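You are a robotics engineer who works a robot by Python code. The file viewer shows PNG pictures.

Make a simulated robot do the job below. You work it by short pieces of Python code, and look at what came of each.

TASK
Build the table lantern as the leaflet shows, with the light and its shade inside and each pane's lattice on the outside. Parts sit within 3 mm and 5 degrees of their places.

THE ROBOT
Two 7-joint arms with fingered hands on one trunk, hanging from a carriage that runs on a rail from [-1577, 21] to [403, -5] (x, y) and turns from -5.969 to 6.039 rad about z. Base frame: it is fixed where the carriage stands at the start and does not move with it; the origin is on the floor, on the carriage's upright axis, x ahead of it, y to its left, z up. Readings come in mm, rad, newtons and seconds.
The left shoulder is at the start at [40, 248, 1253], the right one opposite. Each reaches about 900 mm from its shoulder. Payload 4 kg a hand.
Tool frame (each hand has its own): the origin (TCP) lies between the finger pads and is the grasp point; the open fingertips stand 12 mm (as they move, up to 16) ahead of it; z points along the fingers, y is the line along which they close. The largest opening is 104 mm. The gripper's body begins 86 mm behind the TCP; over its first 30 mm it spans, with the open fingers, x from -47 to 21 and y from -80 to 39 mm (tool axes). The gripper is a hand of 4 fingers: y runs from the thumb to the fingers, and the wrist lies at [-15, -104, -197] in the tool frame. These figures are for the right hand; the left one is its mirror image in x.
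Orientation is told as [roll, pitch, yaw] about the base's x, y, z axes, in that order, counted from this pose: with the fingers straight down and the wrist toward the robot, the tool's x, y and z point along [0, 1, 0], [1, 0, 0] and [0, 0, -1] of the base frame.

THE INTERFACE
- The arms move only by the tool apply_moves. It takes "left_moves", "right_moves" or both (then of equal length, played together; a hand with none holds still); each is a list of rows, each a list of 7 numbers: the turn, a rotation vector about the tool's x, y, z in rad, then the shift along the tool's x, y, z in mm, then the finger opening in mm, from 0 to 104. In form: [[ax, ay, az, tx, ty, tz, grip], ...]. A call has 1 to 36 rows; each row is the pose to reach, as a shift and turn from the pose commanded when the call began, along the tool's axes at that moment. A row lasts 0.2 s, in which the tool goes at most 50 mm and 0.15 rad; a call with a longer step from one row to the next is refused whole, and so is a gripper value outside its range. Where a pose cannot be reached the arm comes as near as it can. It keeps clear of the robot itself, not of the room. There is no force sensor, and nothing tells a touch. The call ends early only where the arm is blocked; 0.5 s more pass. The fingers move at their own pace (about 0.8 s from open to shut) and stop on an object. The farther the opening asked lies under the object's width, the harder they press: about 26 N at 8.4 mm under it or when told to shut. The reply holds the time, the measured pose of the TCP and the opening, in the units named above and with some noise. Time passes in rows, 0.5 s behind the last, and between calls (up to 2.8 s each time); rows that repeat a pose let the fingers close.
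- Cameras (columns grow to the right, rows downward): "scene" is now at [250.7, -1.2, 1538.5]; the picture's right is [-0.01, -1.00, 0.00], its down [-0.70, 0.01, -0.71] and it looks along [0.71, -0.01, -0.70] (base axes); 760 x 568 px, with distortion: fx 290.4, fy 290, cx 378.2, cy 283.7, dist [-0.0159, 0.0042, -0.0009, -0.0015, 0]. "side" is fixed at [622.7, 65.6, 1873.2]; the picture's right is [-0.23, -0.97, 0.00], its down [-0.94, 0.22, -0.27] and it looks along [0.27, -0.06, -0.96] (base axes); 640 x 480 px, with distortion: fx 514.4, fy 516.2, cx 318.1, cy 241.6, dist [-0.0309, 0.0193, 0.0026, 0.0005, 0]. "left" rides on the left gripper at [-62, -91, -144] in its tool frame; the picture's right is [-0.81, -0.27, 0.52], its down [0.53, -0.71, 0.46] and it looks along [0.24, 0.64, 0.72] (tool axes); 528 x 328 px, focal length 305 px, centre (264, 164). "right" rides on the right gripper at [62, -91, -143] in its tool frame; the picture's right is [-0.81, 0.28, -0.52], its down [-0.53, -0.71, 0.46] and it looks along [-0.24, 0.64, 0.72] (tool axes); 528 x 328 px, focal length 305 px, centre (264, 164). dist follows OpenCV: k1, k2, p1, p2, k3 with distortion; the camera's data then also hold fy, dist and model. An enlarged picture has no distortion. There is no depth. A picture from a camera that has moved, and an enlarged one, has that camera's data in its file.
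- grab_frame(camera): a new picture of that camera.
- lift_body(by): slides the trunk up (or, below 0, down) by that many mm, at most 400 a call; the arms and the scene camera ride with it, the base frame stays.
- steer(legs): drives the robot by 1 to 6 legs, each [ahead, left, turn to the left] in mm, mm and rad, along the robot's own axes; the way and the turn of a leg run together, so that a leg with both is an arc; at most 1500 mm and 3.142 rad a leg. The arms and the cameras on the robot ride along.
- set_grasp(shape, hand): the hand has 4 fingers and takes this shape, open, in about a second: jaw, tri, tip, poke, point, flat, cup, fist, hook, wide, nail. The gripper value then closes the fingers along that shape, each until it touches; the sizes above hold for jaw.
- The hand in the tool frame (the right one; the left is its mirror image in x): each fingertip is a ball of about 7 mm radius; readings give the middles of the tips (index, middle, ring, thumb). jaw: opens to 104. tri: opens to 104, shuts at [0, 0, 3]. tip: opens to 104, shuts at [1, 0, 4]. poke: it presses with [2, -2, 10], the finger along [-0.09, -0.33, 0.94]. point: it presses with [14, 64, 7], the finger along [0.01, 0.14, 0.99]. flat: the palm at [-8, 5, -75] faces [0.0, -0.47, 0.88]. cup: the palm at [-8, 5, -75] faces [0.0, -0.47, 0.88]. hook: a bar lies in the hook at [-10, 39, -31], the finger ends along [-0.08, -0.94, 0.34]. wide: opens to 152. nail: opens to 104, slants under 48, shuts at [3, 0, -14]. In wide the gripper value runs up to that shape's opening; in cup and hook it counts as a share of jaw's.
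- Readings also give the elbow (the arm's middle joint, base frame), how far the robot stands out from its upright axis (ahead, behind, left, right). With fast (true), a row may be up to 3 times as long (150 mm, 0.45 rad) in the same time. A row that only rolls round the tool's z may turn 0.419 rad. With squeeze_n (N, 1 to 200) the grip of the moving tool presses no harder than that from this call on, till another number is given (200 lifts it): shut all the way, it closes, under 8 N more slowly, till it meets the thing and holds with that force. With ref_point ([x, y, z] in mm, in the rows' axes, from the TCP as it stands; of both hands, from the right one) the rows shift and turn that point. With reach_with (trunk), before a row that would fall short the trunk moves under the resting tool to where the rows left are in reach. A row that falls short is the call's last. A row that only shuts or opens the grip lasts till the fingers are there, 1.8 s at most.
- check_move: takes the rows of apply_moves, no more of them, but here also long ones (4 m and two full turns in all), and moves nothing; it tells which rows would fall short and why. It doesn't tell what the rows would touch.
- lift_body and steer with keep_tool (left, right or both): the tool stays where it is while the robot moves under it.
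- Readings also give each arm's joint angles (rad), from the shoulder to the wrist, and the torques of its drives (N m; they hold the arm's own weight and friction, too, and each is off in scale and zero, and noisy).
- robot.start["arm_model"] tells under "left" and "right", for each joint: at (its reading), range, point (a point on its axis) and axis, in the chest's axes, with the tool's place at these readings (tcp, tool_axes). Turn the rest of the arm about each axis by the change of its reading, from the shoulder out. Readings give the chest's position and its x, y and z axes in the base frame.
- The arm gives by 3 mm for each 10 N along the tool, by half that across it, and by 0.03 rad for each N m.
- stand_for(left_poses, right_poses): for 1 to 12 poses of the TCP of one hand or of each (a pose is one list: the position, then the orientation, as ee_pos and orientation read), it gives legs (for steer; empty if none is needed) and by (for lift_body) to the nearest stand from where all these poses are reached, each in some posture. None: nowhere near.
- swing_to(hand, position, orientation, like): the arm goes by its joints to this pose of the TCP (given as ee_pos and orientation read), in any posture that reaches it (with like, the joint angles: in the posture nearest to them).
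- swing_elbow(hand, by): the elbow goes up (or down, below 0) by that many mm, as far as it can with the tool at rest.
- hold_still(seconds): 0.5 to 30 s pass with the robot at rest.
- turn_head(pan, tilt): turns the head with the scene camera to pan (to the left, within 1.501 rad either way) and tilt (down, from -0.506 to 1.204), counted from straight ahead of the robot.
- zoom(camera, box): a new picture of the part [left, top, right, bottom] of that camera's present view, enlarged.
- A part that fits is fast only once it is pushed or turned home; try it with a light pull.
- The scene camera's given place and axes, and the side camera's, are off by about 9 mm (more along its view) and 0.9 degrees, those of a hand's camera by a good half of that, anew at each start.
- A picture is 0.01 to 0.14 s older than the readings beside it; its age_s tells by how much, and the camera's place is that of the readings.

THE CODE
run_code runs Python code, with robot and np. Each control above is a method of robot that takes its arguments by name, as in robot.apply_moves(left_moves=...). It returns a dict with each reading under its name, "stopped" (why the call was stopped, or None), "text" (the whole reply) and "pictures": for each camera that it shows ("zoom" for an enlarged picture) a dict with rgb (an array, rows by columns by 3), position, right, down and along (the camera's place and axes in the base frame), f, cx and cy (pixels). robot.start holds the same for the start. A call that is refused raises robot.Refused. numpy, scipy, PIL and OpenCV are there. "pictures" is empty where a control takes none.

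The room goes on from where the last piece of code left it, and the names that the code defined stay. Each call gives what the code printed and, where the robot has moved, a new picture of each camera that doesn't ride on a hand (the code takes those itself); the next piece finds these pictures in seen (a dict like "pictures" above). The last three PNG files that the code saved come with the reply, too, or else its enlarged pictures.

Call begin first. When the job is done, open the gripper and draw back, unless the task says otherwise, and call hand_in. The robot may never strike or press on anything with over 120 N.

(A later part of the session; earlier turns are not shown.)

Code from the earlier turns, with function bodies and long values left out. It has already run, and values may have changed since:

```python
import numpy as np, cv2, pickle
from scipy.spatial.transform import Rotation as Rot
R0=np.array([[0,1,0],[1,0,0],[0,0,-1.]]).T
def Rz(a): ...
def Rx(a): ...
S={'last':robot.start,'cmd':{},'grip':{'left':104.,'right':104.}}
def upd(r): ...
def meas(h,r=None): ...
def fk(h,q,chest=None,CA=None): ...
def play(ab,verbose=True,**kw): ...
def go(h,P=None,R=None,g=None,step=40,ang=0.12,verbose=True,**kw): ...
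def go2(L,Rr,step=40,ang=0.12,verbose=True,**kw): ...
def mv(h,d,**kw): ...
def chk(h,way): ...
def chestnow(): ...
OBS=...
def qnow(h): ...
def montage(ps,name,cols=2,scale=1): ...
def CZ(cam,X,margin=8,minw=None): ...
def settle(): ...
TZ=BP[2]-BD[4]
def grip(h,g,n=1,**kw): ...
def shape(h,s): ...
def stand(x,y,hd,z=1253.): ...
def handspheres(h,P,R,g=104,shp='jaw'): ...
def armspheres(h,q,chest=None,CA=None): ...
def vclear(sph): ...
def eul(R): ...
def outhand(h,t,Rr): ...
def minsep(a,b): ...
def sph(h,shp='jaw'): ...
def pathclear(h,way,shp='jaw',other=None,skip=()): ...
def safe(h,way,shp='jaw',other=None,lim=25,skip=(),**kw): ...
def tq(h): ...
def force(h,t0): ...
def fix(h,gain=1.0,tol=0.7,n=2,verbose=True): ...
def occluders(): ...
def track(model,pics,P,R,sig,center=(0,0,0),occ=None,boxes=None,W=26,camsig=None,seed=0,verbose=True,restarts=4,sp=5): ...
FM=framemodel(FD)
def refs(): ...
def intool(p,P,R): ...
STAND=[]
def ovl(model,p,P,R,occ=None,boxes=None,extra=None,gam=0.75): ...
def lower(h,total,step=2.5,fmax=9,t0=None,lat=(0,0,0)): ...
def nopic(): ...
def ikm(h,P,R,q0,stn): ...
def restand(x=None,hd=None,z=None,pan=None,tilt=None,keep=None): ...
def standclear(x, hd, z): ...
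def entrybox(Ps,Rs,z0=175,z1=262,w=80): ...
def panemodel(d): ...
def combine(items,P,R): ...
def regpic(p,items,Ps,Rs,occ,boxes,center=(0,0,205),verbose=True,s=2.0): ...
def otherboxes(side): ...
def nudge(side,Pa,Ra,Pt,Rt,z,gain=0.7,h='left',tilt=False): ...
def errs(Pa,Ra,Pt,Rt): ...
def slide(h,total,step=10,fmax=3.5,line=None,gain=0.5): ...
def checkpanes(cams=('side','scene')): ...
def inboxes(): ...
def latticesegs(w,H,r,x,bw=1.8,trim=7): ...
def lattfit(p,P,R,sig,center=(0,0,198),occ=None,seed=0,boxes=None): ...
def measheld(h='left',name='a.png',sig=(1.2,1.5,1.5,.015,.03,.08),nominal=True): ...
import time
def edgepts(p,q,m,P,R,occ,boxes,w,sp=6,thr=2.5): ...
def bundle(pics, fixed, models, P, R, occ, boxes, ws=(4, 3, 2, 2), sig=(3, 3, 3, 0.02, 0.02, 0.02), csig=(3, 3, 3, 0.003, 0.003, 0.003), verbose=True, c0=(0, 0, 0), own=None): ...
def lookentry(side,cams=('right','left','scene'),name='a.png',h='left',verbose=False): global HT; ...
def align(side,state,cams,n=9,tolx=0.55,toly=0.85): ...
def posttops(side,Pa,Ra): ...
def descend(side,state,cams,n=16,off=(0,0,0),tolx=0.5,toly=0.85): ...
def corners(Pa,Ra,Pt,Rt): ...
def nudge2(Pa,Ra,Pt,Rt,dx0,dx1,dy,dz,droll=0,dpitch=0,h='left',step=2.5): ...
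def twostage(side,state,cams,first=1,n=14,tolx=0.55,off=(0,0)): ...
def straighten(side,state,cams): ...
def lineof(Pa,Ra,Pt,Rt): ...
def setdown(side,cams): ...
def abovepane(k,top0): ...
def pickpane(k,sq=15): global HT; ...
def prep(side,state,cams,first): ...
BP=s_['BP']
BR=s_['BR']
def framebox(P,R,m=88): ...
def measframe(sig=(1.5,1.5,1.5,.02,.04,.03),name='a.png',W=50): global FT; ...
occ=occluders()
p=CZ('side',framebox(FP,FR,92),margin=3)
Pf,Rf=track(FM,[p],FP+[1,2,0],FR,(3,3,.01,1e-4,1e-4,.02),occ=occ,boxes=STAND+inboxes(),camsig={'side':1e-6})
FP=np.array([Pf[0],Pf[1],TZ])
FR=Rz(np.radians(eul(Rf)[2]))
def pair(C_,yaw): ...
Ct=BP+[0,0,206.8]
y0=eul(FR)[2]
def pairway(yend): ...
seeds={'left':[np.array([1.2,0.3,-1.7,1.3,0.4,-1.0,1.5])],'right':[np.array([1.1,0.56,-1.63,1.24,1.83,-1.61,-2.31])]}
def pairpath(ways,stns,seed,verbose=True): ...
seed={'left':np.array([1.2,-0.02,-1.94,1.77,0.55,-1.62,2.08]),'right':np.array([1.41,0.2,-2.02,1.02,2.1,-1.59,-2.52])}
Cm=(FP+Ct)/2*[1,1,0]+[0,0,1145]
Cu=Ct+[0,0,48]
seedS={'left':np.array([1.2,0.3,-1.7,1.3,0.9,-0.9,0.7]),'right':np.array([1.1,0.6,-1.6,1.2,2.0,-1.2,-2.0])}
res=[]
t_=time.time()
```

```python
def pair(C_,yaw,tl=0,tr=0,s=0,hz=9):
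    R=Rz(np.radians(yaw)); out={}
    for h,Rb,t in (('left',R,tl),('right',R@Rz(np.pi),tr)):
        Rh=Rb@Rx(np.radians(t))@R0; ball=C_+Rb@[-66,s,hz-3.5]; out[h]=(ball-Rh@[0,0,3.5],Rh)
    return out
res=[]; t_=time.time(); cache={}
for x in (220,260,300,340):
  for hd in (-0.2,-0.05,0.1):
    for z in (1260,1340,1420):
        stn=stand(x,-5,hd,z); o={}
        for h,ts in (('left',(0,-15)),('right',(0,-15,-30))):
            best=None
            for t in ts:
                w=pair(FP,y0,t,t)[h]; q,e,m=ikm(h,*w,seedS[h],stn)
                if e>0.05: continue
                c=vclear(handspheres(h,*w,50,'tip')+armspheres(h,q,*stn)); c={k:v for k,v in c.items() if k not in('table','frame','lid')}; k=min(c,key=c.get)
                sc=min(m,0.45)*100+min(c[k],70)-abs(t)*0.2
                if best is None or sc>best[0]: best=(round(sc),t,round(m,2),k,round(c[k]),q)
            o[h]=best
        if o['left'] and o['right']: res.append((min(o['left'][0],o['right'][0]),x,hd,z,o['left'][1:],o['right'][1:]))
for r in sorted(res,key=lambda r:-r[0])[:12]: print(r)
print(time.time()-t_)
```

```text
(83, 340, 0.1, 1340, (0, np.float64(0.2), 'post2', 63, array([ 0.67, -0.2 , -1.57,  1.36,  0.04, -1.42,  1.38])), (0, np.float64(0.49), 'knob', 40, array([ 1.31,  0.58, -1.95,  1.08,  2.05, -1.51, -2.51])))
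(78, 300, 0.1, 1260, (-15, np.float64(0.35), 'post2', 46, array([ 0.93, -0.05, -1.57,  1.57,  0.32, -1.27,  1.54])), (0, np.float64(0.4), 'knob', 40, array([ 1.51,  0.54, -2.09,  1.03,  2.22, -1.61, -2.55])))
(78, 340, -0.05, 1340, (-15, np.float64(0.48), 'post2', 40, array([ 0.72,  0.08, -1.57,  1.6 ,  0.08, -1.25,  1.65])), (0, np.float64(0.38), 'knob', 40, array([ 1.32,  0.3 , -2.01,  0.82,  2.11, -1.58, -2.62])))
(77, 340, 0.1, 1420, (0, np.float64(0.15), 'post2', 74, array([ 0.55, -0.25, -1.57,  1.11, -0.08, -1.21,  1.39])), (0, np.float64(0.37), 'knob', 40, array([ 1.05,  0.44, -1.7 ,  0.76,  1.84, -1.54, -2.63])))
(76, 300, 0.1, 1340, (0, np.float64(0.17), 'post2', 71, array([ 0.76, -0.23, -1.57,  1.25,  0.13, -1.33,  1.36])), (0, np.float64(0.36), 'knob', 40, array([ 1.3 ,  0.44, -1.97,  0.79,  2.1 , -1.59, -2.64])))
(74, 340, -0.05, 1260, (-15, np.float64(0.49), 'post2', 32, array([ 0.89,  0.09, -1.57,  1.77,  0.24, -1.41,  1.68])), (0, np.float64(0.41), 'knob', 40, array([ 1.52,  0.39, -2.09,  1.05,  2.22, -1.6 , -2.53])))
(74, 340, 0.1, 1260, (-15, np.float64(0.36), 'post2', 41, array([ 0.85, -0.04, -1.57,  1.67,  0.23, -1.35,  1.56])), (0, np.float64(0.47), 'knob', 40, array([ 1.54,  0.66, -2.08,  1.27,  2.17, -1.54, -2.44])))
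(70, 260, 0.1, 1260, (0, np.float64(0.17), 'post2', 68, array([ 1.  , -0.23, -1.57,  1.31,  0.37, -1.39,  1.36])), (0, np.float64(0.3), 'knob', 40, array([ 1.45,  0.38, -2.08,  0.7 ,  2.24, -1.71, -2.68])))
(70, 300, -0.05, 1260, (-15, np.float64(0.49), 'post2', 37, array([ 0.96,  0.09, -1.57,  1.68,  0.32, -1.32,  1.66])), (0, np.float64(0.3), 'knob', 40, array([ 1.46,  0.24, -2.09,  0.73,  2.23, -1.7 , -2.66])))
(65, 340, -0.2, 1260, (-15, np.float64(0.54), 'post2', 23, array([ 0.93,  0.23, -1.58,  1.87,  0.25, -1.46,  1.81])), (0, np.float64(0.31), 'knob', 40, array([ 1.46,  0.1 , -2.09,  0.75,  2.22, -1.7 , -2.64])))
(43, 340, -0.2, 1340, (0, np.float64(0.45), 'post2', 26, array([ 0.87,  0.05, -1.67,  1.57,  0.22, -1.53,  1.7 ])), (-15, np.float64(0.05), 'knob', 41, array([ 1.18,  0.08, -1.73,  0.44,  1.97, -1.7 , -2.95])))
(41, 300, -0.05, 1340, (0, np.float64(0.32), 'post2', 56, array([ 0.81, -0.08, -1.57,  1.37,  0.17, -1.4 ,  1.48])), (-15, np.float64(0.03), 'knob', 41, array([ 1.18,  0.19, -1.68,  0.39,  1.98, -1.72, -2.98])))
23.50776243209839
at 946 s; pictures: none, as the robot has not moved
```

```python
def pairT(C_,R,s=36,hz=9):
    R2=R@Rz(np.pi/2)
    return {'left':(C_+R@[-66,s,hz],R@R0),'right':(C_+R2@[-66,-s,hz],R2@R0)}
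seedT={'left':np.array([1.0,0.1,-1.6,1.3,0.4,-1.1,1.4]),'right':np.array([0.92,0.86,-1.33,1.22,1.95,-0.96,-1.41])}
for x,hd,z in [(230,-0.12,1380),(260,-0.12,1350),(230,-0.2,1330),(260,-0.2,1380),(200,-0.12,1320)]:
    print(x,hd,z)
    ways=[pairT(FP,FR),pairT(FP+[0,0,280],FR),pairT(Cu,BR),pairT(Ct,BR)]
    pairpath(ways,[stand(x,-5,hd,z)]+[stand(x,-5,hd,z+150)]*3,seedT)
```

```text
230 -0.12 1380
   ([('l', np.float64(0.0), np.float64(0.44), {}, [543.0, 189.0, 1169.0]), ('r', np.float64(0.0), np.float64(0.61), {'jig': 36}, [491.0, -396.0, 1226.0])], 53)
   ([('l', np.float64(0.0), np.float64(0.5), {}, [562.0, 207.0, 1339.0]), ('r', np.float64(0.0), np.float64(0.85), {}, [470.0, -462.0, 1426.0])], 53)
   ([('l', np.float64(0.0), np.float64(0.55), {'post1': 41}, [456.0, 376.0, 1280.0]), ('r', np.float64(0.0), np.float64(0.78), {'post3': 41}, [526.0, -381.0, 1436.0])], 53)
   ([('l', np.float64(0.0), np.float64(0.64), {'post1': 18, 'p_left': 19, 'p_near': 21}, [445.0, 374.0, 1273.0]), ('r', np.float64(0.0), np.float64(0.73), {'post3': 18, 'p_far': 19, 'p_right': 21}, [524.0, -365.0, 1414.0])], 53)
260 -0.12 1350
   ([('l', np.float64(0.0), np.float64(0.48), {}, [577.0, 202.0, 1140.0]), ('r', np.float64(0.0), np.float64(0.86), {'jig': 36}, [490.0, -452.0, 1210.0])], 53)
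   ([('l', np.float64(0.0), np.float64(0.5), {}, [632.0, 210.0, 1382.0]), ('r', np.float64(0.0), np.float64(0.85), {}, [474.0, -492.0, 1404.0])], 53)
   ([('l', np.float64(0.0), np.float64(0.41), {'post1': 41}, [579.0, 433.0, 1426.0]), ('r', np.float64(0.0), np.float64(0.88), {'post3': 41}, [544.0, -411.0, 1414.0])], 53)
   ([('l', np.float64(0.0), np.float64(0.49), {'post1': 18, 'p_left': 19, 'p_near': 21}, [578.0, 425.0, 1406.0]), ('r', np.float64(0.0), np.float64(0.84), {'post3': 18, 'p_far': 19, 'p_right': 21}, [542.0, -400.0, 1391.0])], 53)
230 -0.2 1330
   ([('l', np.float64(0.0), np.float64(0.57), {}, [601.0, 197.0, 1171.0]), ('r', np.float64(0.0), np.float64(0.66), {'jig': 36}, [478.0, -403.0, 1195.0])], 53)
   ([('l', np.float64(0.0), np.float64(0.5), {}, [627.0, 211.0, 1377.0]), ('r', np.float64(0.0), np.float64(0.75), {}, [463.0, -454.0, 1390.0])], 53)
   ([('l', np.float64(0.0), np.float64(0.42), {'post1': 41}, [567.0, 432.0, 1418.0]), ('r', np.float64(0.0), np.float64(0.67), {'post3': 41}, [513.0, -375.0, 1402.0])], 53)
   ([('l', np.float64(0.0), np.float64(0.48), {'post1': 18, 'p_left': 19, 'p_near': 21}, [568.0, 424.0, 1400.0]), ('r', np.float64(0.0), np.float64(0.64), {'post3': 18, 'p_far': 19, 'p_right': 21}, [511.0, -363.0, 1380.0])], 53)
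260 -0.2 1380
   ([('l', np.float64(0.0), np.float64(0.54), {'post2': 45}, [603.0, 194.0, 1179.0]), ('r', np.float64(0.0), np.float64(0.64), {'jig': 36}, [499.0, -413.0, 1239.0])], 53)
   ([('l', np.float64(0.0), np.float64(0.5), {}, [643.0, 209.0, 1391.0]), ('r', np.float64(0.0), np.float64(0.79), {}, [478.0, -473.0, 1447.0])], 53)
   ([('l', np.float64(0.0), np.float64(0.4), {'post1': 41}, [593.0, 430.0, 1449.0]), ('r', np.float64(0.0), np.float64(0.72), {'post3': 41}, [535.0, -389.0, 1445.0])], 53)
   ([('l', np.float64(0.0), np.float64(0.48), {'post1': 18, 'p_left': 19, 'p_near': 21}, [593.0, 420.0, 1429.0]), ('r', np.float64(0.0), np.float64(0.68), {'post3': 18, 'p_far': 19, 'p_right': 21}, [533.0, -374.0, 1421.0])], 53)
200 -0.12 1320
   ([('l', np.float64(0.0), np.float64(0.47), {}, [541.0, 195.0, 1145.0]), ('r', np.float64(0.0), np.float64(0.6), {'jig': 36}, [475.0, -392.0, 1187.0])], 53)
   ([('l', np.float64(0.0), np.float64(0.5), {}, [563.0, 207.0, 1332.0]), ('r', np.float64(0.0), np.float64(0.71), {}, [460.0, -445.0, 1380.0])], 53)
   ([('l', np.float64(0.0), np.float64(0.57), {'post1': 41}, [502.0, 411.0, 1323.0]), ('r', np.float64(0.0), np.float64(0.72), {'post3': 41}, [506.0, -366.0, 1390.0])], 53)
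   ([('l', np.float64(0.0), np.float64(0.64), {'post1': 18, 'p_left': 19, 'p_near': 21}, [493.0, 408.0, 1306.0]), ('r', np.float64(0.0), np.float64(0.69), {'post3': 18, 'p_far': 19, 'p_right': 21}, [504.0, -355.0, 1369.0])], 53)
at 946 s; pictures: none, as the robot has not moved
```

```python
shape('right','tip'); grip('right',54); grip('left',54)
for l in standclear(230,-0.12,1375)[::4]: print(l)
restand(230,-0.12,1375,0.0,1.0)
W=pairT(FP,FR)
safe('right',[(W['right'][0]+[0,-10,150],W['right'][1],54),(W['right'][0]+[0,0,45],W['right'][1],54)],'tip',other=sph('left','tip'),lim=20)
safe('left',[(np.array([760,150,1260.]),W['left'][1],54),(np.array([700,-170,1230.]),W['left'][1],54)],'tip',other=sph('right','tip'),lim=30)
print(pathclear('left',[(W['left'][0]+[0,0,45],W['left'][1],54)],'tip',sph('right','tip'))); nopic()
```

```text
{'left': ('post1', 231), 'right': ('jig', 179)}
{'left': ('post1', 231), 'right': ('jig', 179)}
{'left': ('post1', 170), 'right': ('jig', 153)}
stand [233.1, 1.1, -0.12] [232.8, -2.9, 1375.7]
left pos [ 814.7  245.2 1188.6] ori [  0.1   0.3 -10.9] open 52.5 err [0. 0. 0.] [ 0.  0. -0.] q [ 2.05  1.24 -2.09  2.    1.23 -0.97  0.82] elb [ 459.  520. 1425.]
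right pos [ 731.9 -390.1 1081.9] ori [-0.1 -0.4 74.5] open 52.5 err [0. 0. 0.] [ 0. -0. -0.] q [ 1.13  1.09 -1.24  1.47  1.99 -1.21 -1.21] elb [ 369. -545. 1312.]
path {'table': 44, 'frame': 30, 'jig': 47} 0.0 every row is in reach
right pos [ 811.  -287.6  914.7] ori [-0.1 -0.2 81.9] open 52.5 err [ 3.34 -1.57 -2.86] [ 0.16 -0.08  0.07] q [ 1.02  0.54 -1.28  0.85  1.91 -1.13 -1.51] elb [ 479. -425. 1228.]
path {} 0.0 every row is in reach
left pos [ 699.4 -169.  1229. ] ori [ 0.1  0.2 -8.1] open 52.5 err [-0.6  1.  -1. ] [0.14 0.15 0.11] q [ 2.    0.09 -1.82  1.74  1.31 -1.33  1.68] elb [ 600.  205. 1505.]
({'table': 44, 'frame': 30, 'post2': 57, 'other': 54}, np.float64(0.0))
at 958 s; pictures: scene, side, n.png
```

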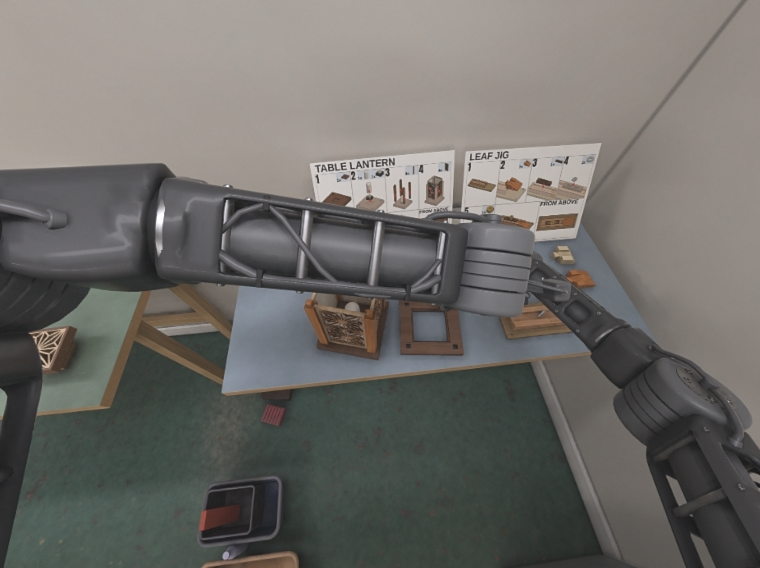

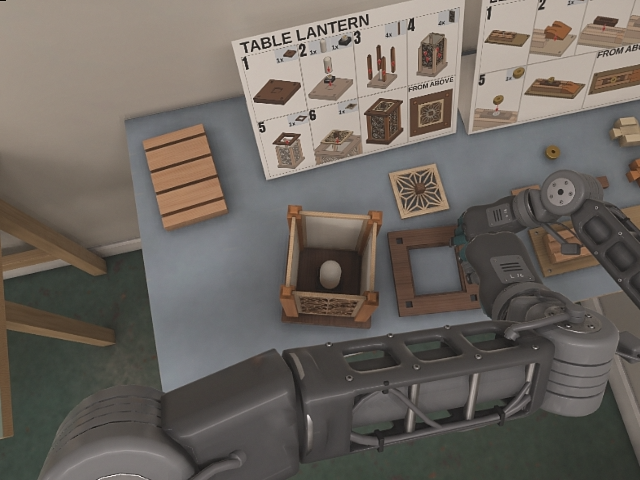

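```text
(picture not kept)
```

```python
def armclear(h):
    q=qnow(h); P,R,pts,ax=fk(h,q,*chestnow()); sp=armspheres(h,q)+[(pts[3],80)]+[(pts[1]+(pts[3]-pts[1])*s,70) for s in (0.4,0.7)]+handspheres(h,*meas(h),S['grip'][h],'tip')
    c=vclear(sp); return {k:round(v) for k,v in c.items() if v<70}
for dz in (250,160,90,45):
    go('left',W['left'][0]+[0,0,dz],W['left'][1],step=25,verbose=False); c=armclear('left'); print(dz,c,S['last']['left_elbow'])
    assert min([v for k,v in c.items() if k not in('table','frame')]+[99])>30
fix('left'); fix('right')
FTs={}; ims=[]; occ=occluders(); est={}
for h in ('left','right'):
    p=CZ(h,framebox(FP,FR),margin=3)
    Pf,Rf=track(FM,[p],FP,FR,(2,2,2,.004,.004,.01),occ=occ,boxes=STAND+inboxes(),camsig={h:1e-6},W=30); print(h,Pf-FP,eul(FR.T@Rf)); est[h]=(Pf,Rf); ims.append(ovl(FM,p,Pf,Rf,occ))
montage(ims,'a.png',2)
```

```text
250 {} [614.6, 190.5, 1452.8]
160 {'post2': 64, 'p_right': 67} [621.6, 177.9, 1386.3]
90 {'post2': 65, 'p_right': 68} [617.8, 167.1, 1321.5]
45 {'table': 43, 'frame': 29, 'post2': 52, 'p_right': 66} [604.6, 169.5, 1279.1]
left pos [ 720.7 -170.8  917.6] ori [ 0.   0.1 -8.2] open 52.5 err [-0.53 -0.26  0.04] [ 0.01  0.06 -0.  ] q [ 1.32 -0.02 -2.02  1.38  0.66 -1.15  1.81] elb [ 606.  170. 1282.]
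right pos [ 805.8 -287.1  916.9] ori [ 0.2 -0.3 81.8] open 52.5 err [-1.86 -1.07 -0.66] [0.31 0.13 0.01] q [ 1.03  0.56 -1.32  0.89  1.93 -1.11 -1.5 ] elb [ 477. -431. 1231.]
track 5.17 [('left', 492, 0.17, [-0.0, 0.0])]
left [ 0.03  1.13 -1.21] [ 0.07 -0.11  0.12]
track 5.13 [('right', 492, 0.18, [-0.0, -0.0])]
right [ 1.76 -2.78 -0.33] [ 0.1  -0.14  0.03]
at 967 s; pictures: scene, side, a.png
```

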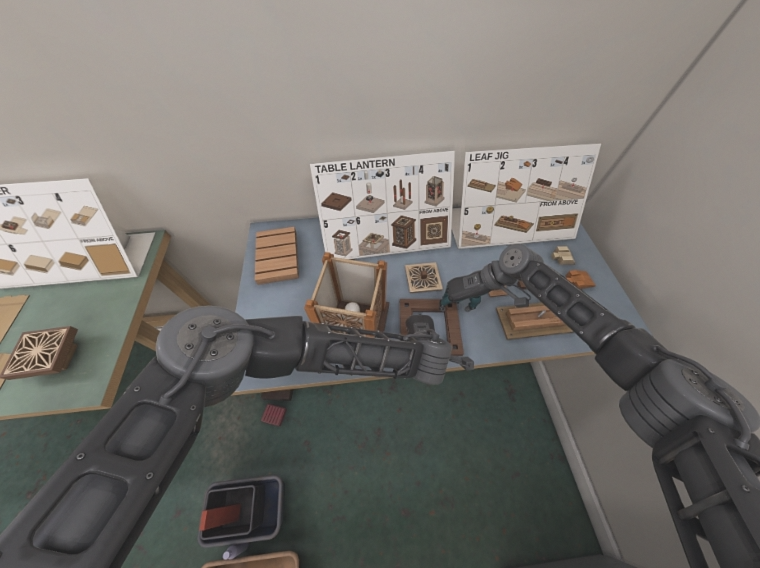

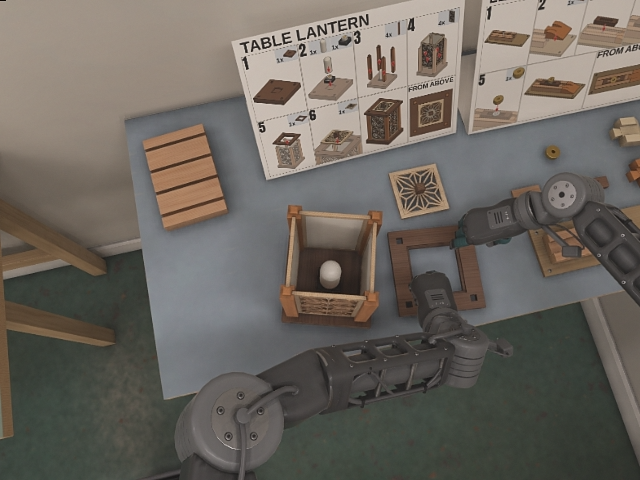

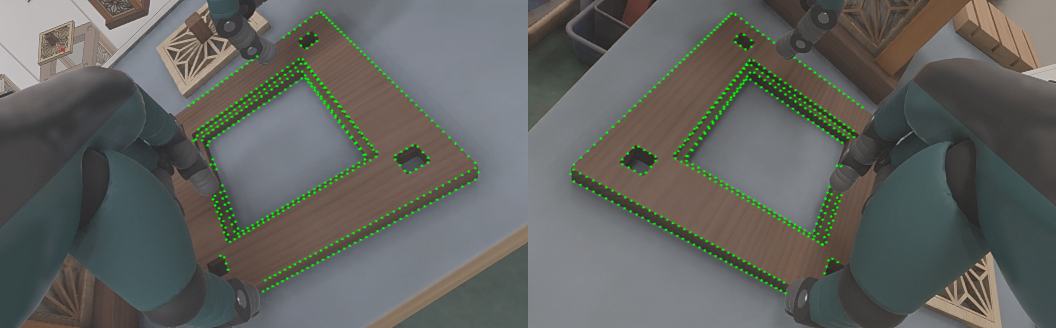

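```python
def relframe(h,P,R,sig=(1.5,1.5,1.5,.004,.004,.01),W=30,center=(0,0,0),ims=None):
    p=CZ(h,framebox(P,R,90),margin=4); occ=occluders()
    Pf,Rf=track(FM,[p],P,R,sig,center,occ=occ,boxes=STAND+inboxes(),camsig={h:1e-6},W=W,verbose=False)
    if ims is not None: ims.append(ovl(FM,p,Pf,Rf,occ))
    return Pf,Rf,intool(p,Pf,Rf)
ims=[]
for h in ('right','left'):
    Pf,Rf=est[h]; Rz_=Rz(np.radians(eul(Rf)[2])); Pg,Rg=pairT(Pf,Rz_,s=35.5)[h]
    go(h,Pg+[0,0,22],Rg,step=12,verbose=False); fix(h,verbose=False)
    go(h,Pg+[0,0,5],Rg,step=6,verbose=False); fix(h,verbose=False)
    Pf,Rf,(t,Rr)=relframe(h,Pf,Rf); want=np.array([(-35.5 if h=='left' else 35.5),66,t[2]]); d=t-want; print(h,'frame in tool',t)
    done,t0=lower(h,9,step=1.25,fmax=2.3,lat=Rg@d*0.8)
    Pf,Rf,FTs[h]=relframe(h,Pf,Rf,ims=ims); print(h,'frame in tool',FTs[h][0],S['last'][h+'_fingertips'],armclear(h))
montage(ims,'a.png',2)
```

```text
right frame in tool [37.08 66.14 13.44]
    (1.2, np.float64(1.1), [-0.2, 1.0, -0.0])
    (2.5, np.float64(3.2), [-0.1, 0.2, 0.3])
    (3.8, np.float64(2.6), [-0.1, 0.3, 0.1])
    (5.0, np.float64(3.6), [-0.1, 0.8, 0.2])
    (6.2, np.float64(3.8), [-0.0, 0.4, 3.0])
right frame in tool [35.88 66.52  8.6 ] [[0.4, 33.6, 3.9], [-8.6, -4.0, -47.3], [-23.9, -6.9, -56.4], [-0.1, -35.0, 2.6]] {'table': -1, 'frame': -14, 'lid': 63, 'jig': 32}
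left frame in tool [-37.71  68.02  15.51]
    (1.2, np.float64(1.4), [-0.4, 1.3, 1.6])
    (2.5, np.float64(3.5), [-0.7, 1.0, 1.3])
    (3.8, np.float64(4.9), [-1.0, 1.7, 2.2])
    (5.0, np.float64(5.3), [0.2, -0.0, -0.3])
    (6.2, np.float64(6.8), [-0.2, 0.8, 2.5])
left frame in tool [-36.29  65.    10.23] [[0.6, 34.1, 3.9], [9.4, -3.7, -48.9], [24.8, -6.2, -56.6], [-0.1, -34.2, 3.4]] {'table': -2, 'base': 61, 'frame': -13, 'post2': 47, 'p_right': 67, 'p_near': 64}
at 985 s; pictures: scene, side, a.png
```

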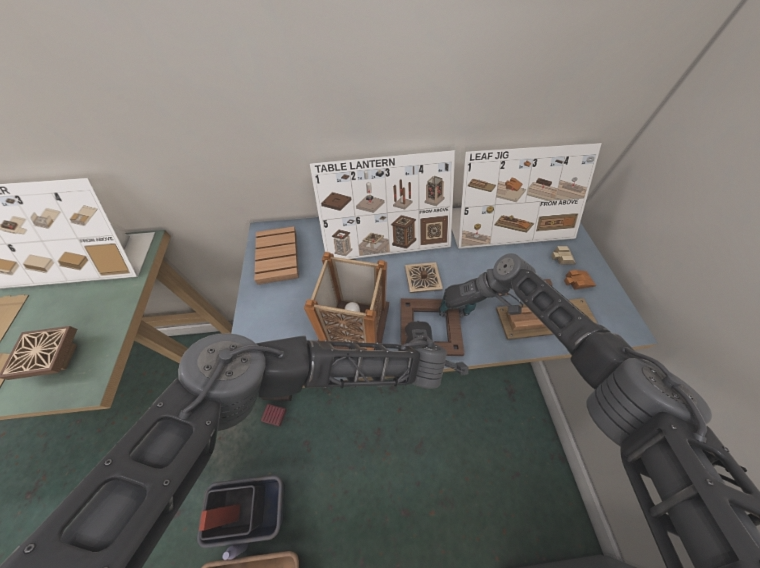

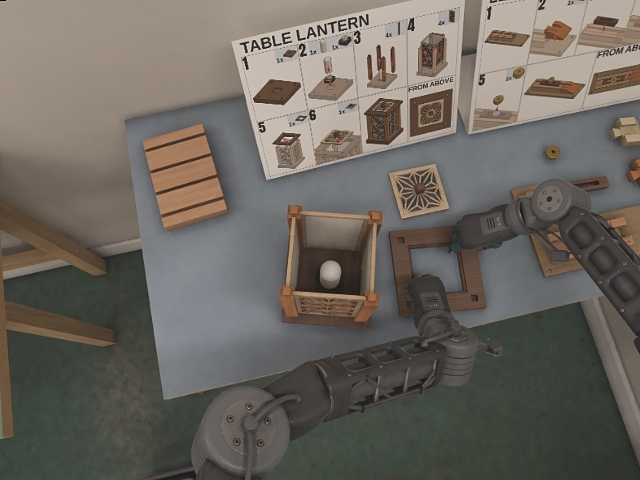

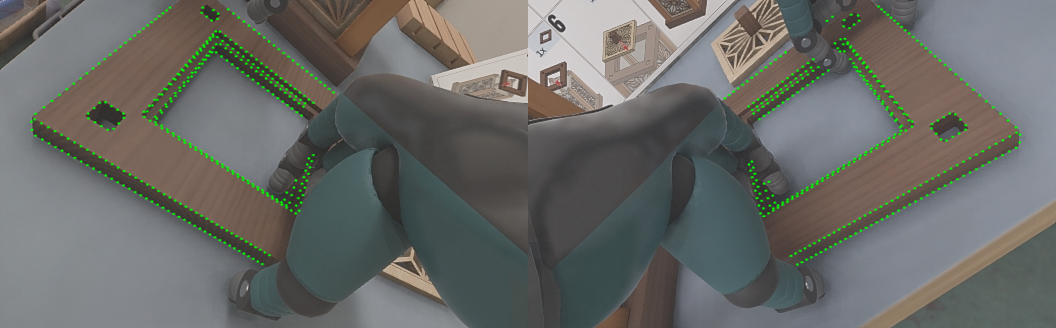

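```python
mv('left',[0,0,-1.3],verbose=False)
Pf,Rf,FTs['left']=relframe('left',*outhand('left',*FTs['left'])); print(FTs['left'][0])
if FTs['left'][0][2]>9.5: mv('left',[0,0,-0.9],verbose=False)
T0={h:tq(h) for h in ('left','right')}
play({h:[(*S['cmd'][h],0.)] for h in ('left','right')},False,squeeze_n=14); upd(robot.hold_still(seconds=1))
def both(sig=(1.2,1.2,1.5,.025,.025,.02),name='a.png',W=45):
    ims=[]; out={}
    for h in ('left','right'):
        Pf,Rf,FTs[h]=relframe(h,*outhand(h,*FTs[h]),sig=sig,W=W,ims=ims); out[h]=(Pf,Rf)
        g=np.array([-66,35.5,0]) if h=='left' else np.array([35.5,-66,0])
        print(' ',h,'grip pt in tool',FTs[h][0]+FTs[h][1]@g,'frame',Pf,eul(Rf),'open',S['last'][h+'_opening'],'F',np.round(force(h,T0[h]),1))
    if name: montage(ims,name,2)
    return out
both(name='b.png')
def mv2(d,step=3,**kw): return go2((S['cmd']['left'][0]+d,None,None),(S['cmd']['right'][0]+d,None,None),step=step,verbose=False,**kw)
mv2(np.array([0,0,6.])); both(name=None); mv2(np.array([0,0,6.])); both()
```

```text
[-36.32  64.64  10.17]
  left grip pt in tool [-0.07 -2.09 10.48] frame [ 782.76 -217.2   863.17] [-0.07 -0.08 -9.01] open 32.8 F [ 2.5  0.3 -0. ]
  right grip pt in tool [ 1.89 -2.06  9.33] frame [ 783.13 -220.13  862.52] [ 0.21  0.15 -8.97] open 32.2 F [ 1.4 -0.5 -1.1]
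  left grip pt in tool [-0.14 -1.78 10.45] frame [ 781.07 -216.76  866.61] [-0.64  0.72 -9.  ] open 29.3 F [ 0.2  0.1 -5.3]
  right grip pt in tool [ 1.9  -2.06  9.04] frame [ 780.18 -219.6   865.81] [-0.64  0.68 -9.08] open 31.7 F [ 1.1  0.6 -5.9]
  left grip pt in tool [-0.42 -1.42 10.76] frame [ 780.31 -216.63  871.24] [-0.52  0.96 -8.65] open 29.2 F [ 0.9 -1.2 -4.8]
  right grip pt in tool [ 2.17 -1.71  9.12] frame [ 780.46 -219.29  872.94] [-0.39  0.97 -8.7 ] open 31.6 F [ 0.4  1.6 -5.8]
at 989 s; pictures: scene, side, b.png, a.png
```

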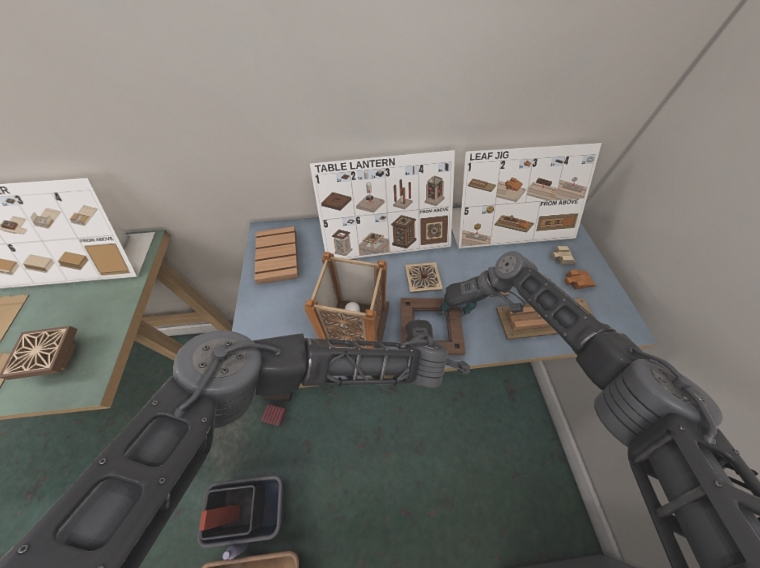

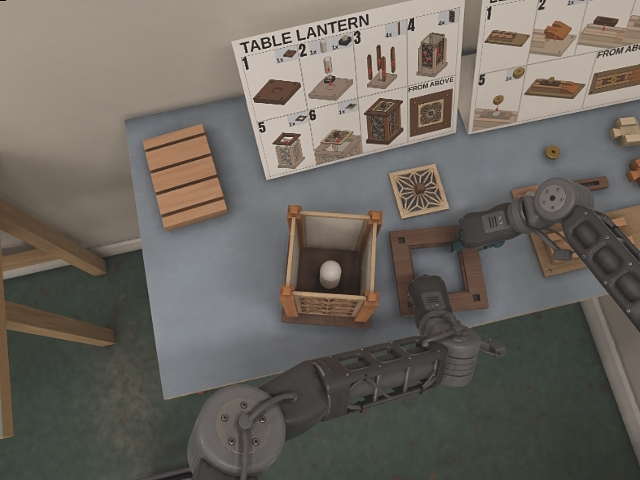

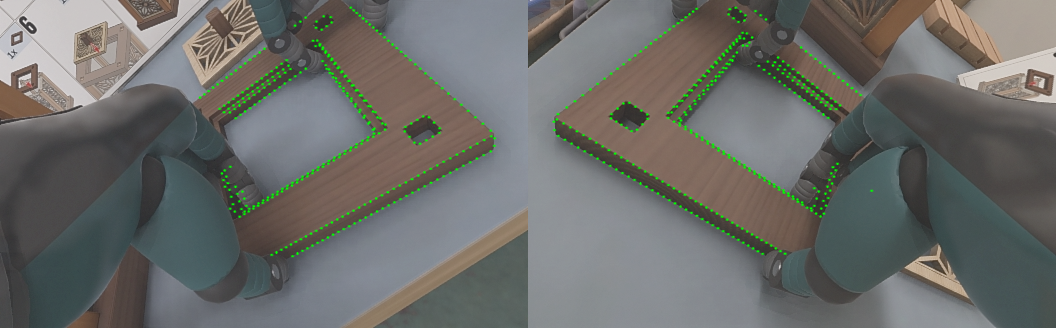

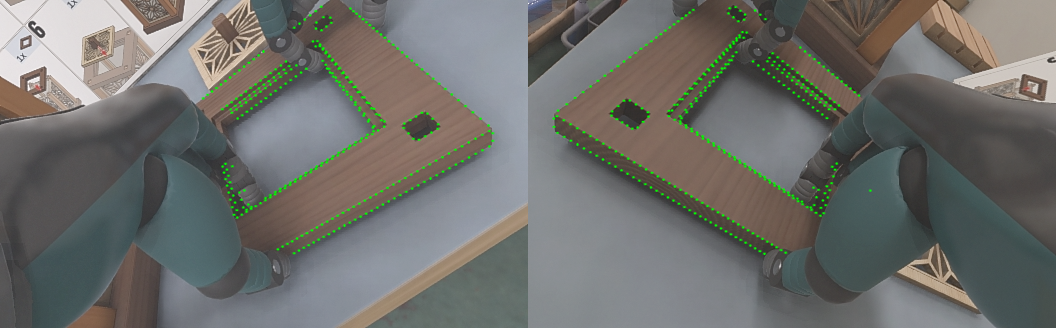

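```python
for i in range(3):
    upd(robot.hold_still(seconds=3)); both(name=None); print('     ',S['last']['left_fingertips'][0],S['last']['left_fingertips'][3],S['last']['right_fingertips'][0],S['last']['right_fingertips'][3])
mv2(np.array([0,0,12.]),step=6); both()
```

```text
left grip pt in tool [-0.45 -1.37 10.72] frame [ 780.05 -216.81  870.99] [-0.59  0.88 -8.82] open 29.2 F [ 1.5 -1.5 -5.7]
  right grip pt in tool [ 2.28 -1.72  9.11] frame [ 780.34 -219.33  872.62] [-0.45  0.88 -8.86] open 31.6 F [-0.2  1.8 -5.6]
      [-0.2, 22.7, 3.6] [-0.2, -25.3, 2.7] [0.7, 24.4, 3.8] [0.8, -24.6, 3.2]
  left grip pt in tool [-0.92 -1.3  10.7 ] frame [ 780.42 -218.19  871.35] [-0.7   1.01 -8.91] open 29.2 F [ 1.1  0.  -5.2]
  right grip pt in tool [ 2.29 -1.85  9.12] frame [ 780.38 -219.6   872.47] [-0.55  0.87 -8.84] open 31.6 F [-0.1  0.7 -5.7]
      [-1.1, 22.1, 5.1] [0.2, -23.9, 2.5] [0.7, 24.4, 3.8] [0.8, -24.6, 3.2]
  left grip pt in tool [-1.22 -1.39 10.77] frame [ 780.35 -218.33  871.35] [-0.68  0.94 -8.76] open 29.3 F [ 1.  -0.1 -5.6]
  right grip pt in tool [ 2.23 -1.85  9.13] frame [ 780.26 -219.65  872.45] [-0.54  0.81 -8.69] open 31.6 F [ 0.4  0.7 -5.8]
      [-1.1, 22.1, 5.1] [-0.6, -24.5, 3.0] [0.7, 24.4, 3.8] [0.8, -24.6, 3.2]
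  left grip pt in tool [-1.5  -1.48 10.74] frame [ 781.73 -218.07  881.98] [-0.7   0.87 -8.62] open 29.6 F [ 1.2 -1.8 -6.3]
  right grip pt in tool [ 1.75 -1.76  9.07] frame [ 781.   -221.36  883.54] [-0.69  0.78 -8.66] open 31.5 F [ 0.1  1.3 -5.5]
at 999 s; pictures: scene, side, a.png
```

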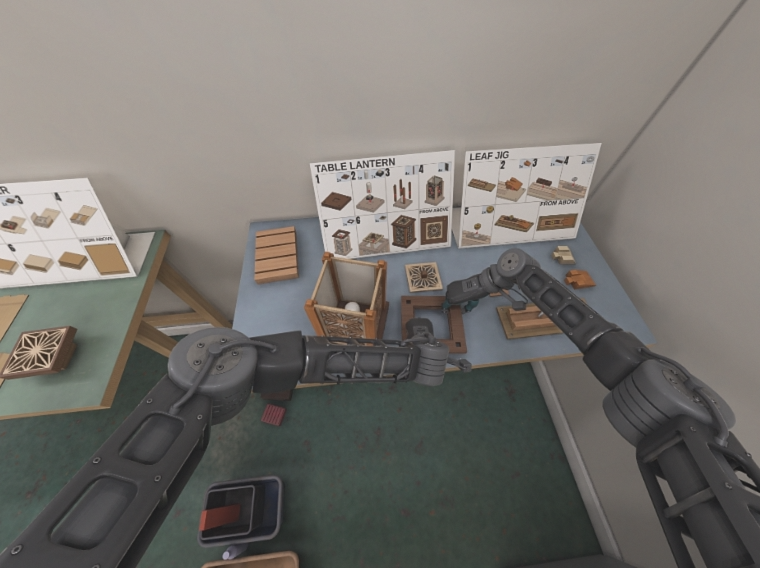

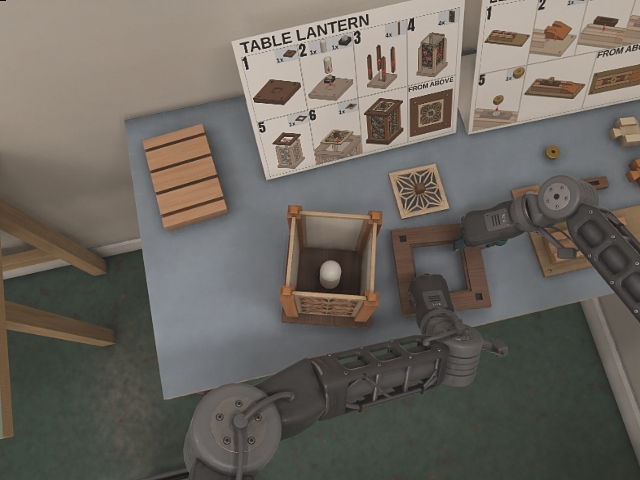

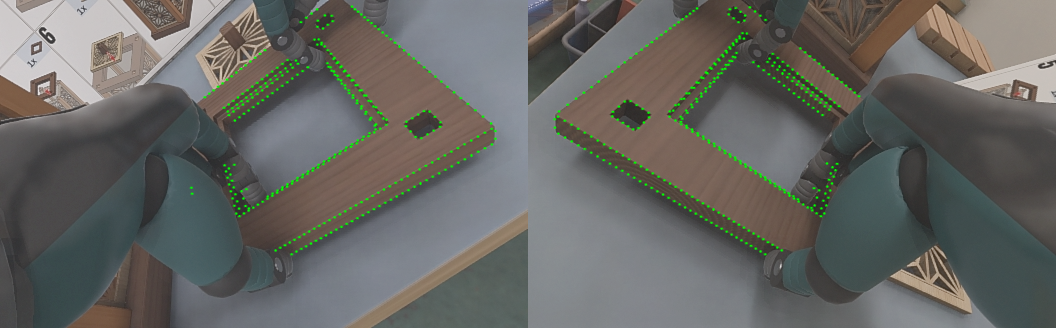

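```python
FRAME_ON_TABLE=False; OBS.pop('frame')
c0=S['last']['chest position'][2]; m0={h:meas(h) for h in ('left','right')}
def liftboth(by):
    m0={h:meas(h)[0] for h in ('left','right')}; upd(robot.lift_body(by=float(by))); settle()
    d=np.mean([meas(h)[0][2]-m0[h][2] for h in m0])
    for h in m0: S['cmd'][h]=(S['cmd'][h][0]+[0,0,d],S['cmd'][h][1])
    print('rose',d,S['last']['chest position'])
liftboth(40); both(name=None)
liftboth(160); both()
```

```text
rose 40.0 [231.8, -2.0, 1414.7]
  left grip pt in tool [-1.59 -1.26 11.07] frame [ 780.85 -219.16  922.73] [-0.74  0.84 -8.42] open 29.6 F [ 1.  -0.9 -5.8]
  right grip pt in tool [ 1.79 -1.66  9.24] frame [ 780.85 -220.93  922.67] [-0.63  0.95 -8.52] open 31.5 F [ 0.2  1.6 -5.9]
rose 159.70000000000005 [231.0, -2.9, 1574.5]
  left grip pt in tool [-1.37 -1.43 10.8 ] frame [ 780.92 -218.62 1083.12] [-0.82  0.92 -8.46] open 29.5 F [ 1.  -0.6 -6.4]
  right grip pt in tool [ 1.88 -1.87  9.02] frame [ 780.15 -220.33 1083.14] [-0.71  1.04 -8.42] open 31.5 F [ 0.5  1.2 -6.3]
at 1004 s; pictures: scene, side, a.png
```

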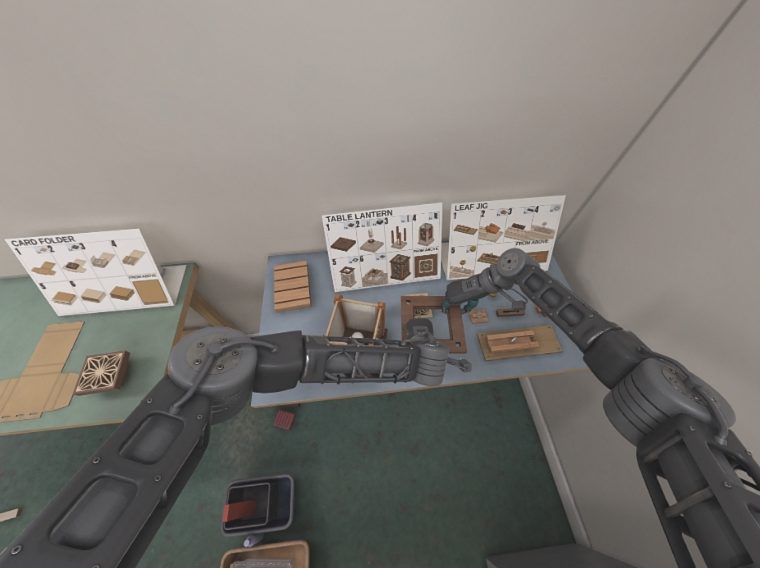

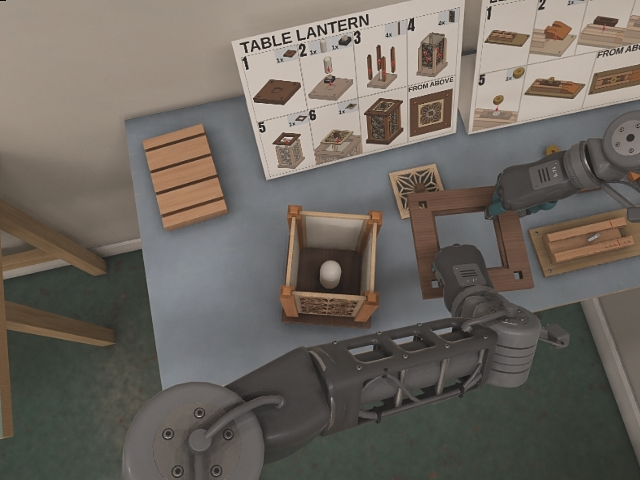

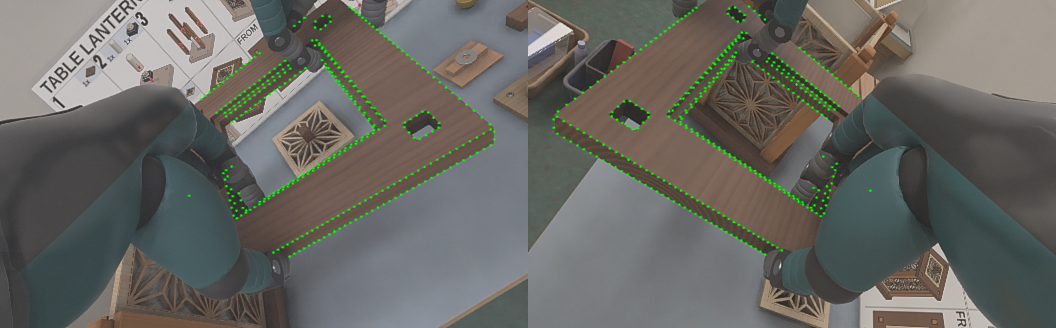

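```python
GP={'left':np.array([-66,35.5,0]),'right':np.array([35.5,-66,0])}
def gpt(h): return FTs[h][0]+FTs[h][1]@GP[h]
G0={h:gpt(h) for h in GP}
def meanpose(o):
    return (o['left'][0]+o['right'][0])/2,Rot.from_matrix([o['left'][1],o['right'][1]]).mean().as_matrix()
def servo2(Pf,Rf,Pt,Rt,step=12,ang=0.02,relax=0.0):
    D=Rt@Rf.T; tg={}
    for h in GP:
        P,R=S['cmd'][h]; e=gpt(h)-G0[h]; c=R@np.array([0,e[1],0])*relax
        tg[h]=(np.array(Pt)+D@(P+c-Pf),D@R,None)
    return go2(tg['left'],tg['right'],step=step,ang=ang,verbose=False)
def relhands():
    (Pl_,Rl_),(Pr_,Rr_)=meas('left'),meas('right'); return Rl_.T@(Pr_-Pl_),np.linalg.norm(Pr_-Pl_)
print(relhands())
o=both(name=None); Pf,Rf=meanpose(o); Cs=Pf.copy(); Cs[2]=1136
Cu=Ct+[0,0,40]
for h in GP:
    D=BR@Rf.T; P,R=S['cmd'][h]; print(h,chk(h,[(Cs+(P-Pf),R,None),(Cu+D@(P-Pf),D@R,None),(Ct+D@(P-Pf),D@R,None)]).split('\n')[0])
servo2(Pf,Rf,Cs,Rz(np.radians(eul(Rf)[2]))); settle(); o=both(); print(relhands())
```

```text
(array([-103.93,  101.83,   -0.21]), np.float64(145.5078692030091))
  left grip pt in tool [-1.38 -1.41 10.82] frame [ 780.93 -218.64 1083.1 ] [-0.81  0.92 -8.47] open 29.5 F [ 1.  -0.6 -6.4]
  right grip pt in tool [ 1.88 -1.86  9.02] frame [ 780.15 -220.33 1083.14] [-0.71  1.04 -8.42] open 31.5 F [ 0.5  1.2 -6.3]
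left every row is in reach
right every row is in reach
  left grip pt in tool [-1.39 -1.41 10.91] frame [ 781.18 -219.48 1135.39] [ 0.07  0.3  -8.51] open 29.5 F [ 1.5 -1.5 -7.7]
  right grip pt in tool [ 2.07 -1.81  9.03] frame [ 781.59 -221.18 1136.13] [ 0.19  0.26 -8.61] open 31.8 F [-0.2  1.2 -5.7]
(array([-103.93,  101.5 ,    2.47]), np.float64(145.28960733651937))
at 1006 s; pictures: scene, side, a.png
```

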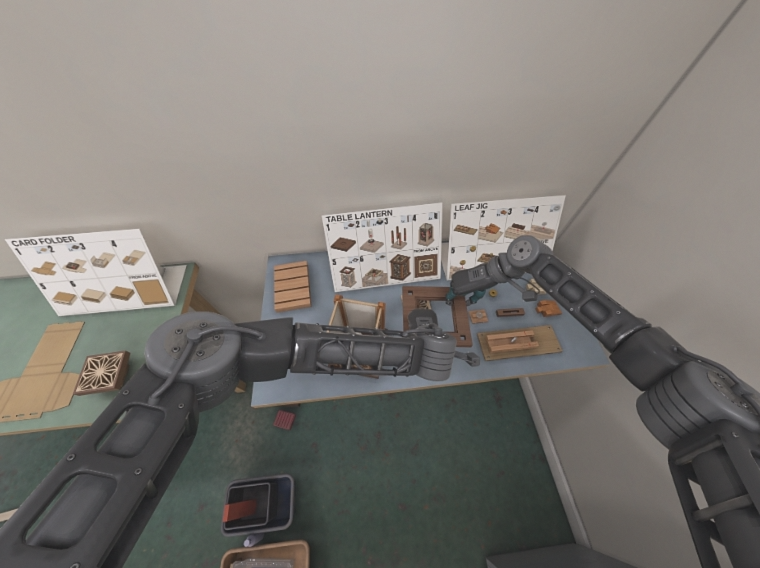

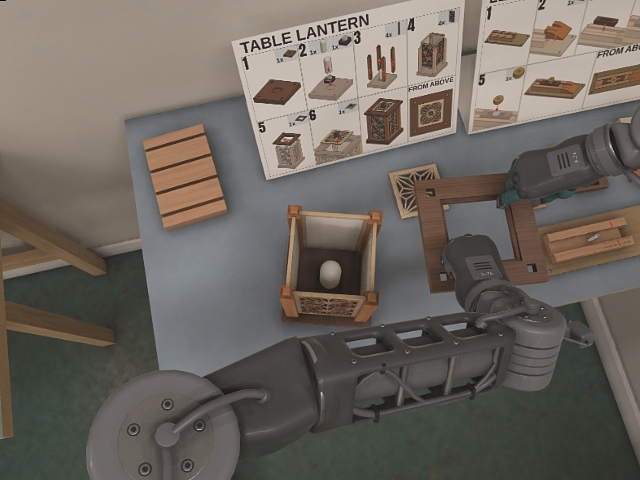

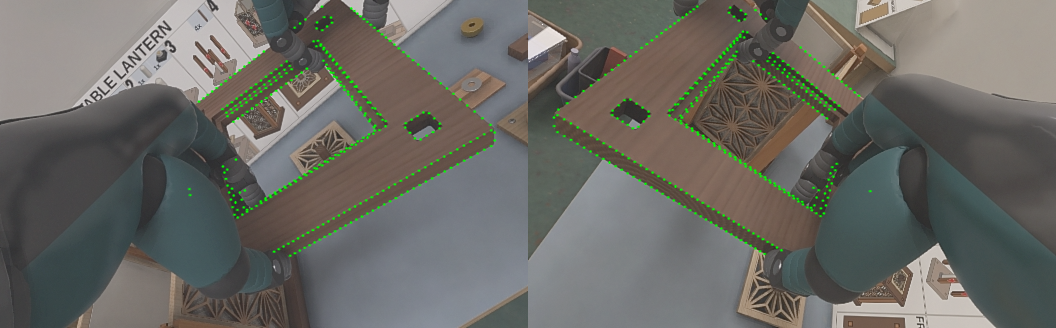

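```python
Pf0,Rf0=meanpose(o); ya,yb=eul(Rf0)[2],eul(BR)[2]
for s in (0.2,0.4,0.6,0.8,1.0):
    Pf,Rf=meanpose(o); servo2(Pf,Rf,Pf0+(Cu-Pf0)*s,Rz(np.radians(ya+(yb-ya)*s)),step=10,relax=0.7); settle(); o=both(); print(relhands())
    assert max(np.abs(gpt(h)-G0[h]).max() for h in GP)<3 and meanpose(o)[0][2]>1128
```

```text
left grip pt in tool [-1.36 -1.62 10.99] frame [ 787.15 -175.   1136.31] [ 0.06 -0.19 -9.87] open 29.5 F [ 0.2  0.  -5.8]
  right grip pt in tool [ 1.85 -2.06  9.05] frame [ 786.45 -178.36 1135.27] [ 0.12  0.   -9.9 ] open 31.8 F [ 0.3  0.9 -5.8]
(array([-102.14,  102.06,    0.22]), np.float64(144.3913432308184))
  left grip pt in tool [-1.51 -1.68 10.9 ] frame [ 793.43 -131.12 1135.76] [ -0.42  -0.57 -12.8 ] open 29.5 F [ 0.  -0.5 -5.5]
  right grip pt in tool [ 1.92 -2.13  9.12] frame [ 793.14 -133.66 1137.07] [ -0.47  -0.36 -12.77] open 31.4 F [ 0.3  0.3 -6.2]
(array([-103.45,  101.82,   -0.8 ]), np.float64(145.15667397677586))
  left grip pt in tool [-1.7  -1.62 10.85] frame [ 795.94  -89.36 1136.99] [ -0.12   0.07 -14.62] open 29.5 F [ 1.1 -2.8 -5.8]
  right grip pt in tool [ 2.26 -1.93  9.18] frame [ 794.82  -89.5  1135.31] [  0.12   0.39 -14.67] open 31.4 F [-0.8  1.3 -5.7]
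(array([-105.81,  101.36,    1.23]), np.float64(146.5300310516585))
  left grip pt in tool [-1.8  -1.63 10.84] frame [ 803.19  -46.19 1136.45] [  0.06   0.23 -16.34] open 29.6 F [ 1.4 -3.2 -5.6]
  right grip pt in tool [ 2.42 -1.93  9.07] frame [ 802.69  -48.12 1136.88] [  0.11   0.31 -16.42] open 31.5 F [-1.2  1.3 -5.7]
(array([-105.13,  102.36,   -0.64]), np.float64(146.72924043966154))
  left grip pt in tool [-1.76 -1.63 10.86] frame [ 810.14   -3.92 1135.28] [ -0.12  -0.37 -18.71] open 29.6 F [ 1.5 -3.2 -5.4]
  right grip pt in tool [ 2.44 -1.89  9.3 ] frame [ 808.66   -3.61 1134.94] [  0.11  -0.31 -18.65] open 31.5 F [-0.9  0.5 -5.8]
(array([-104.77,  102.92,    0.01]), np.float64(146.86939776549775))
at 1015 s; pictures: scene, side, a.png
```

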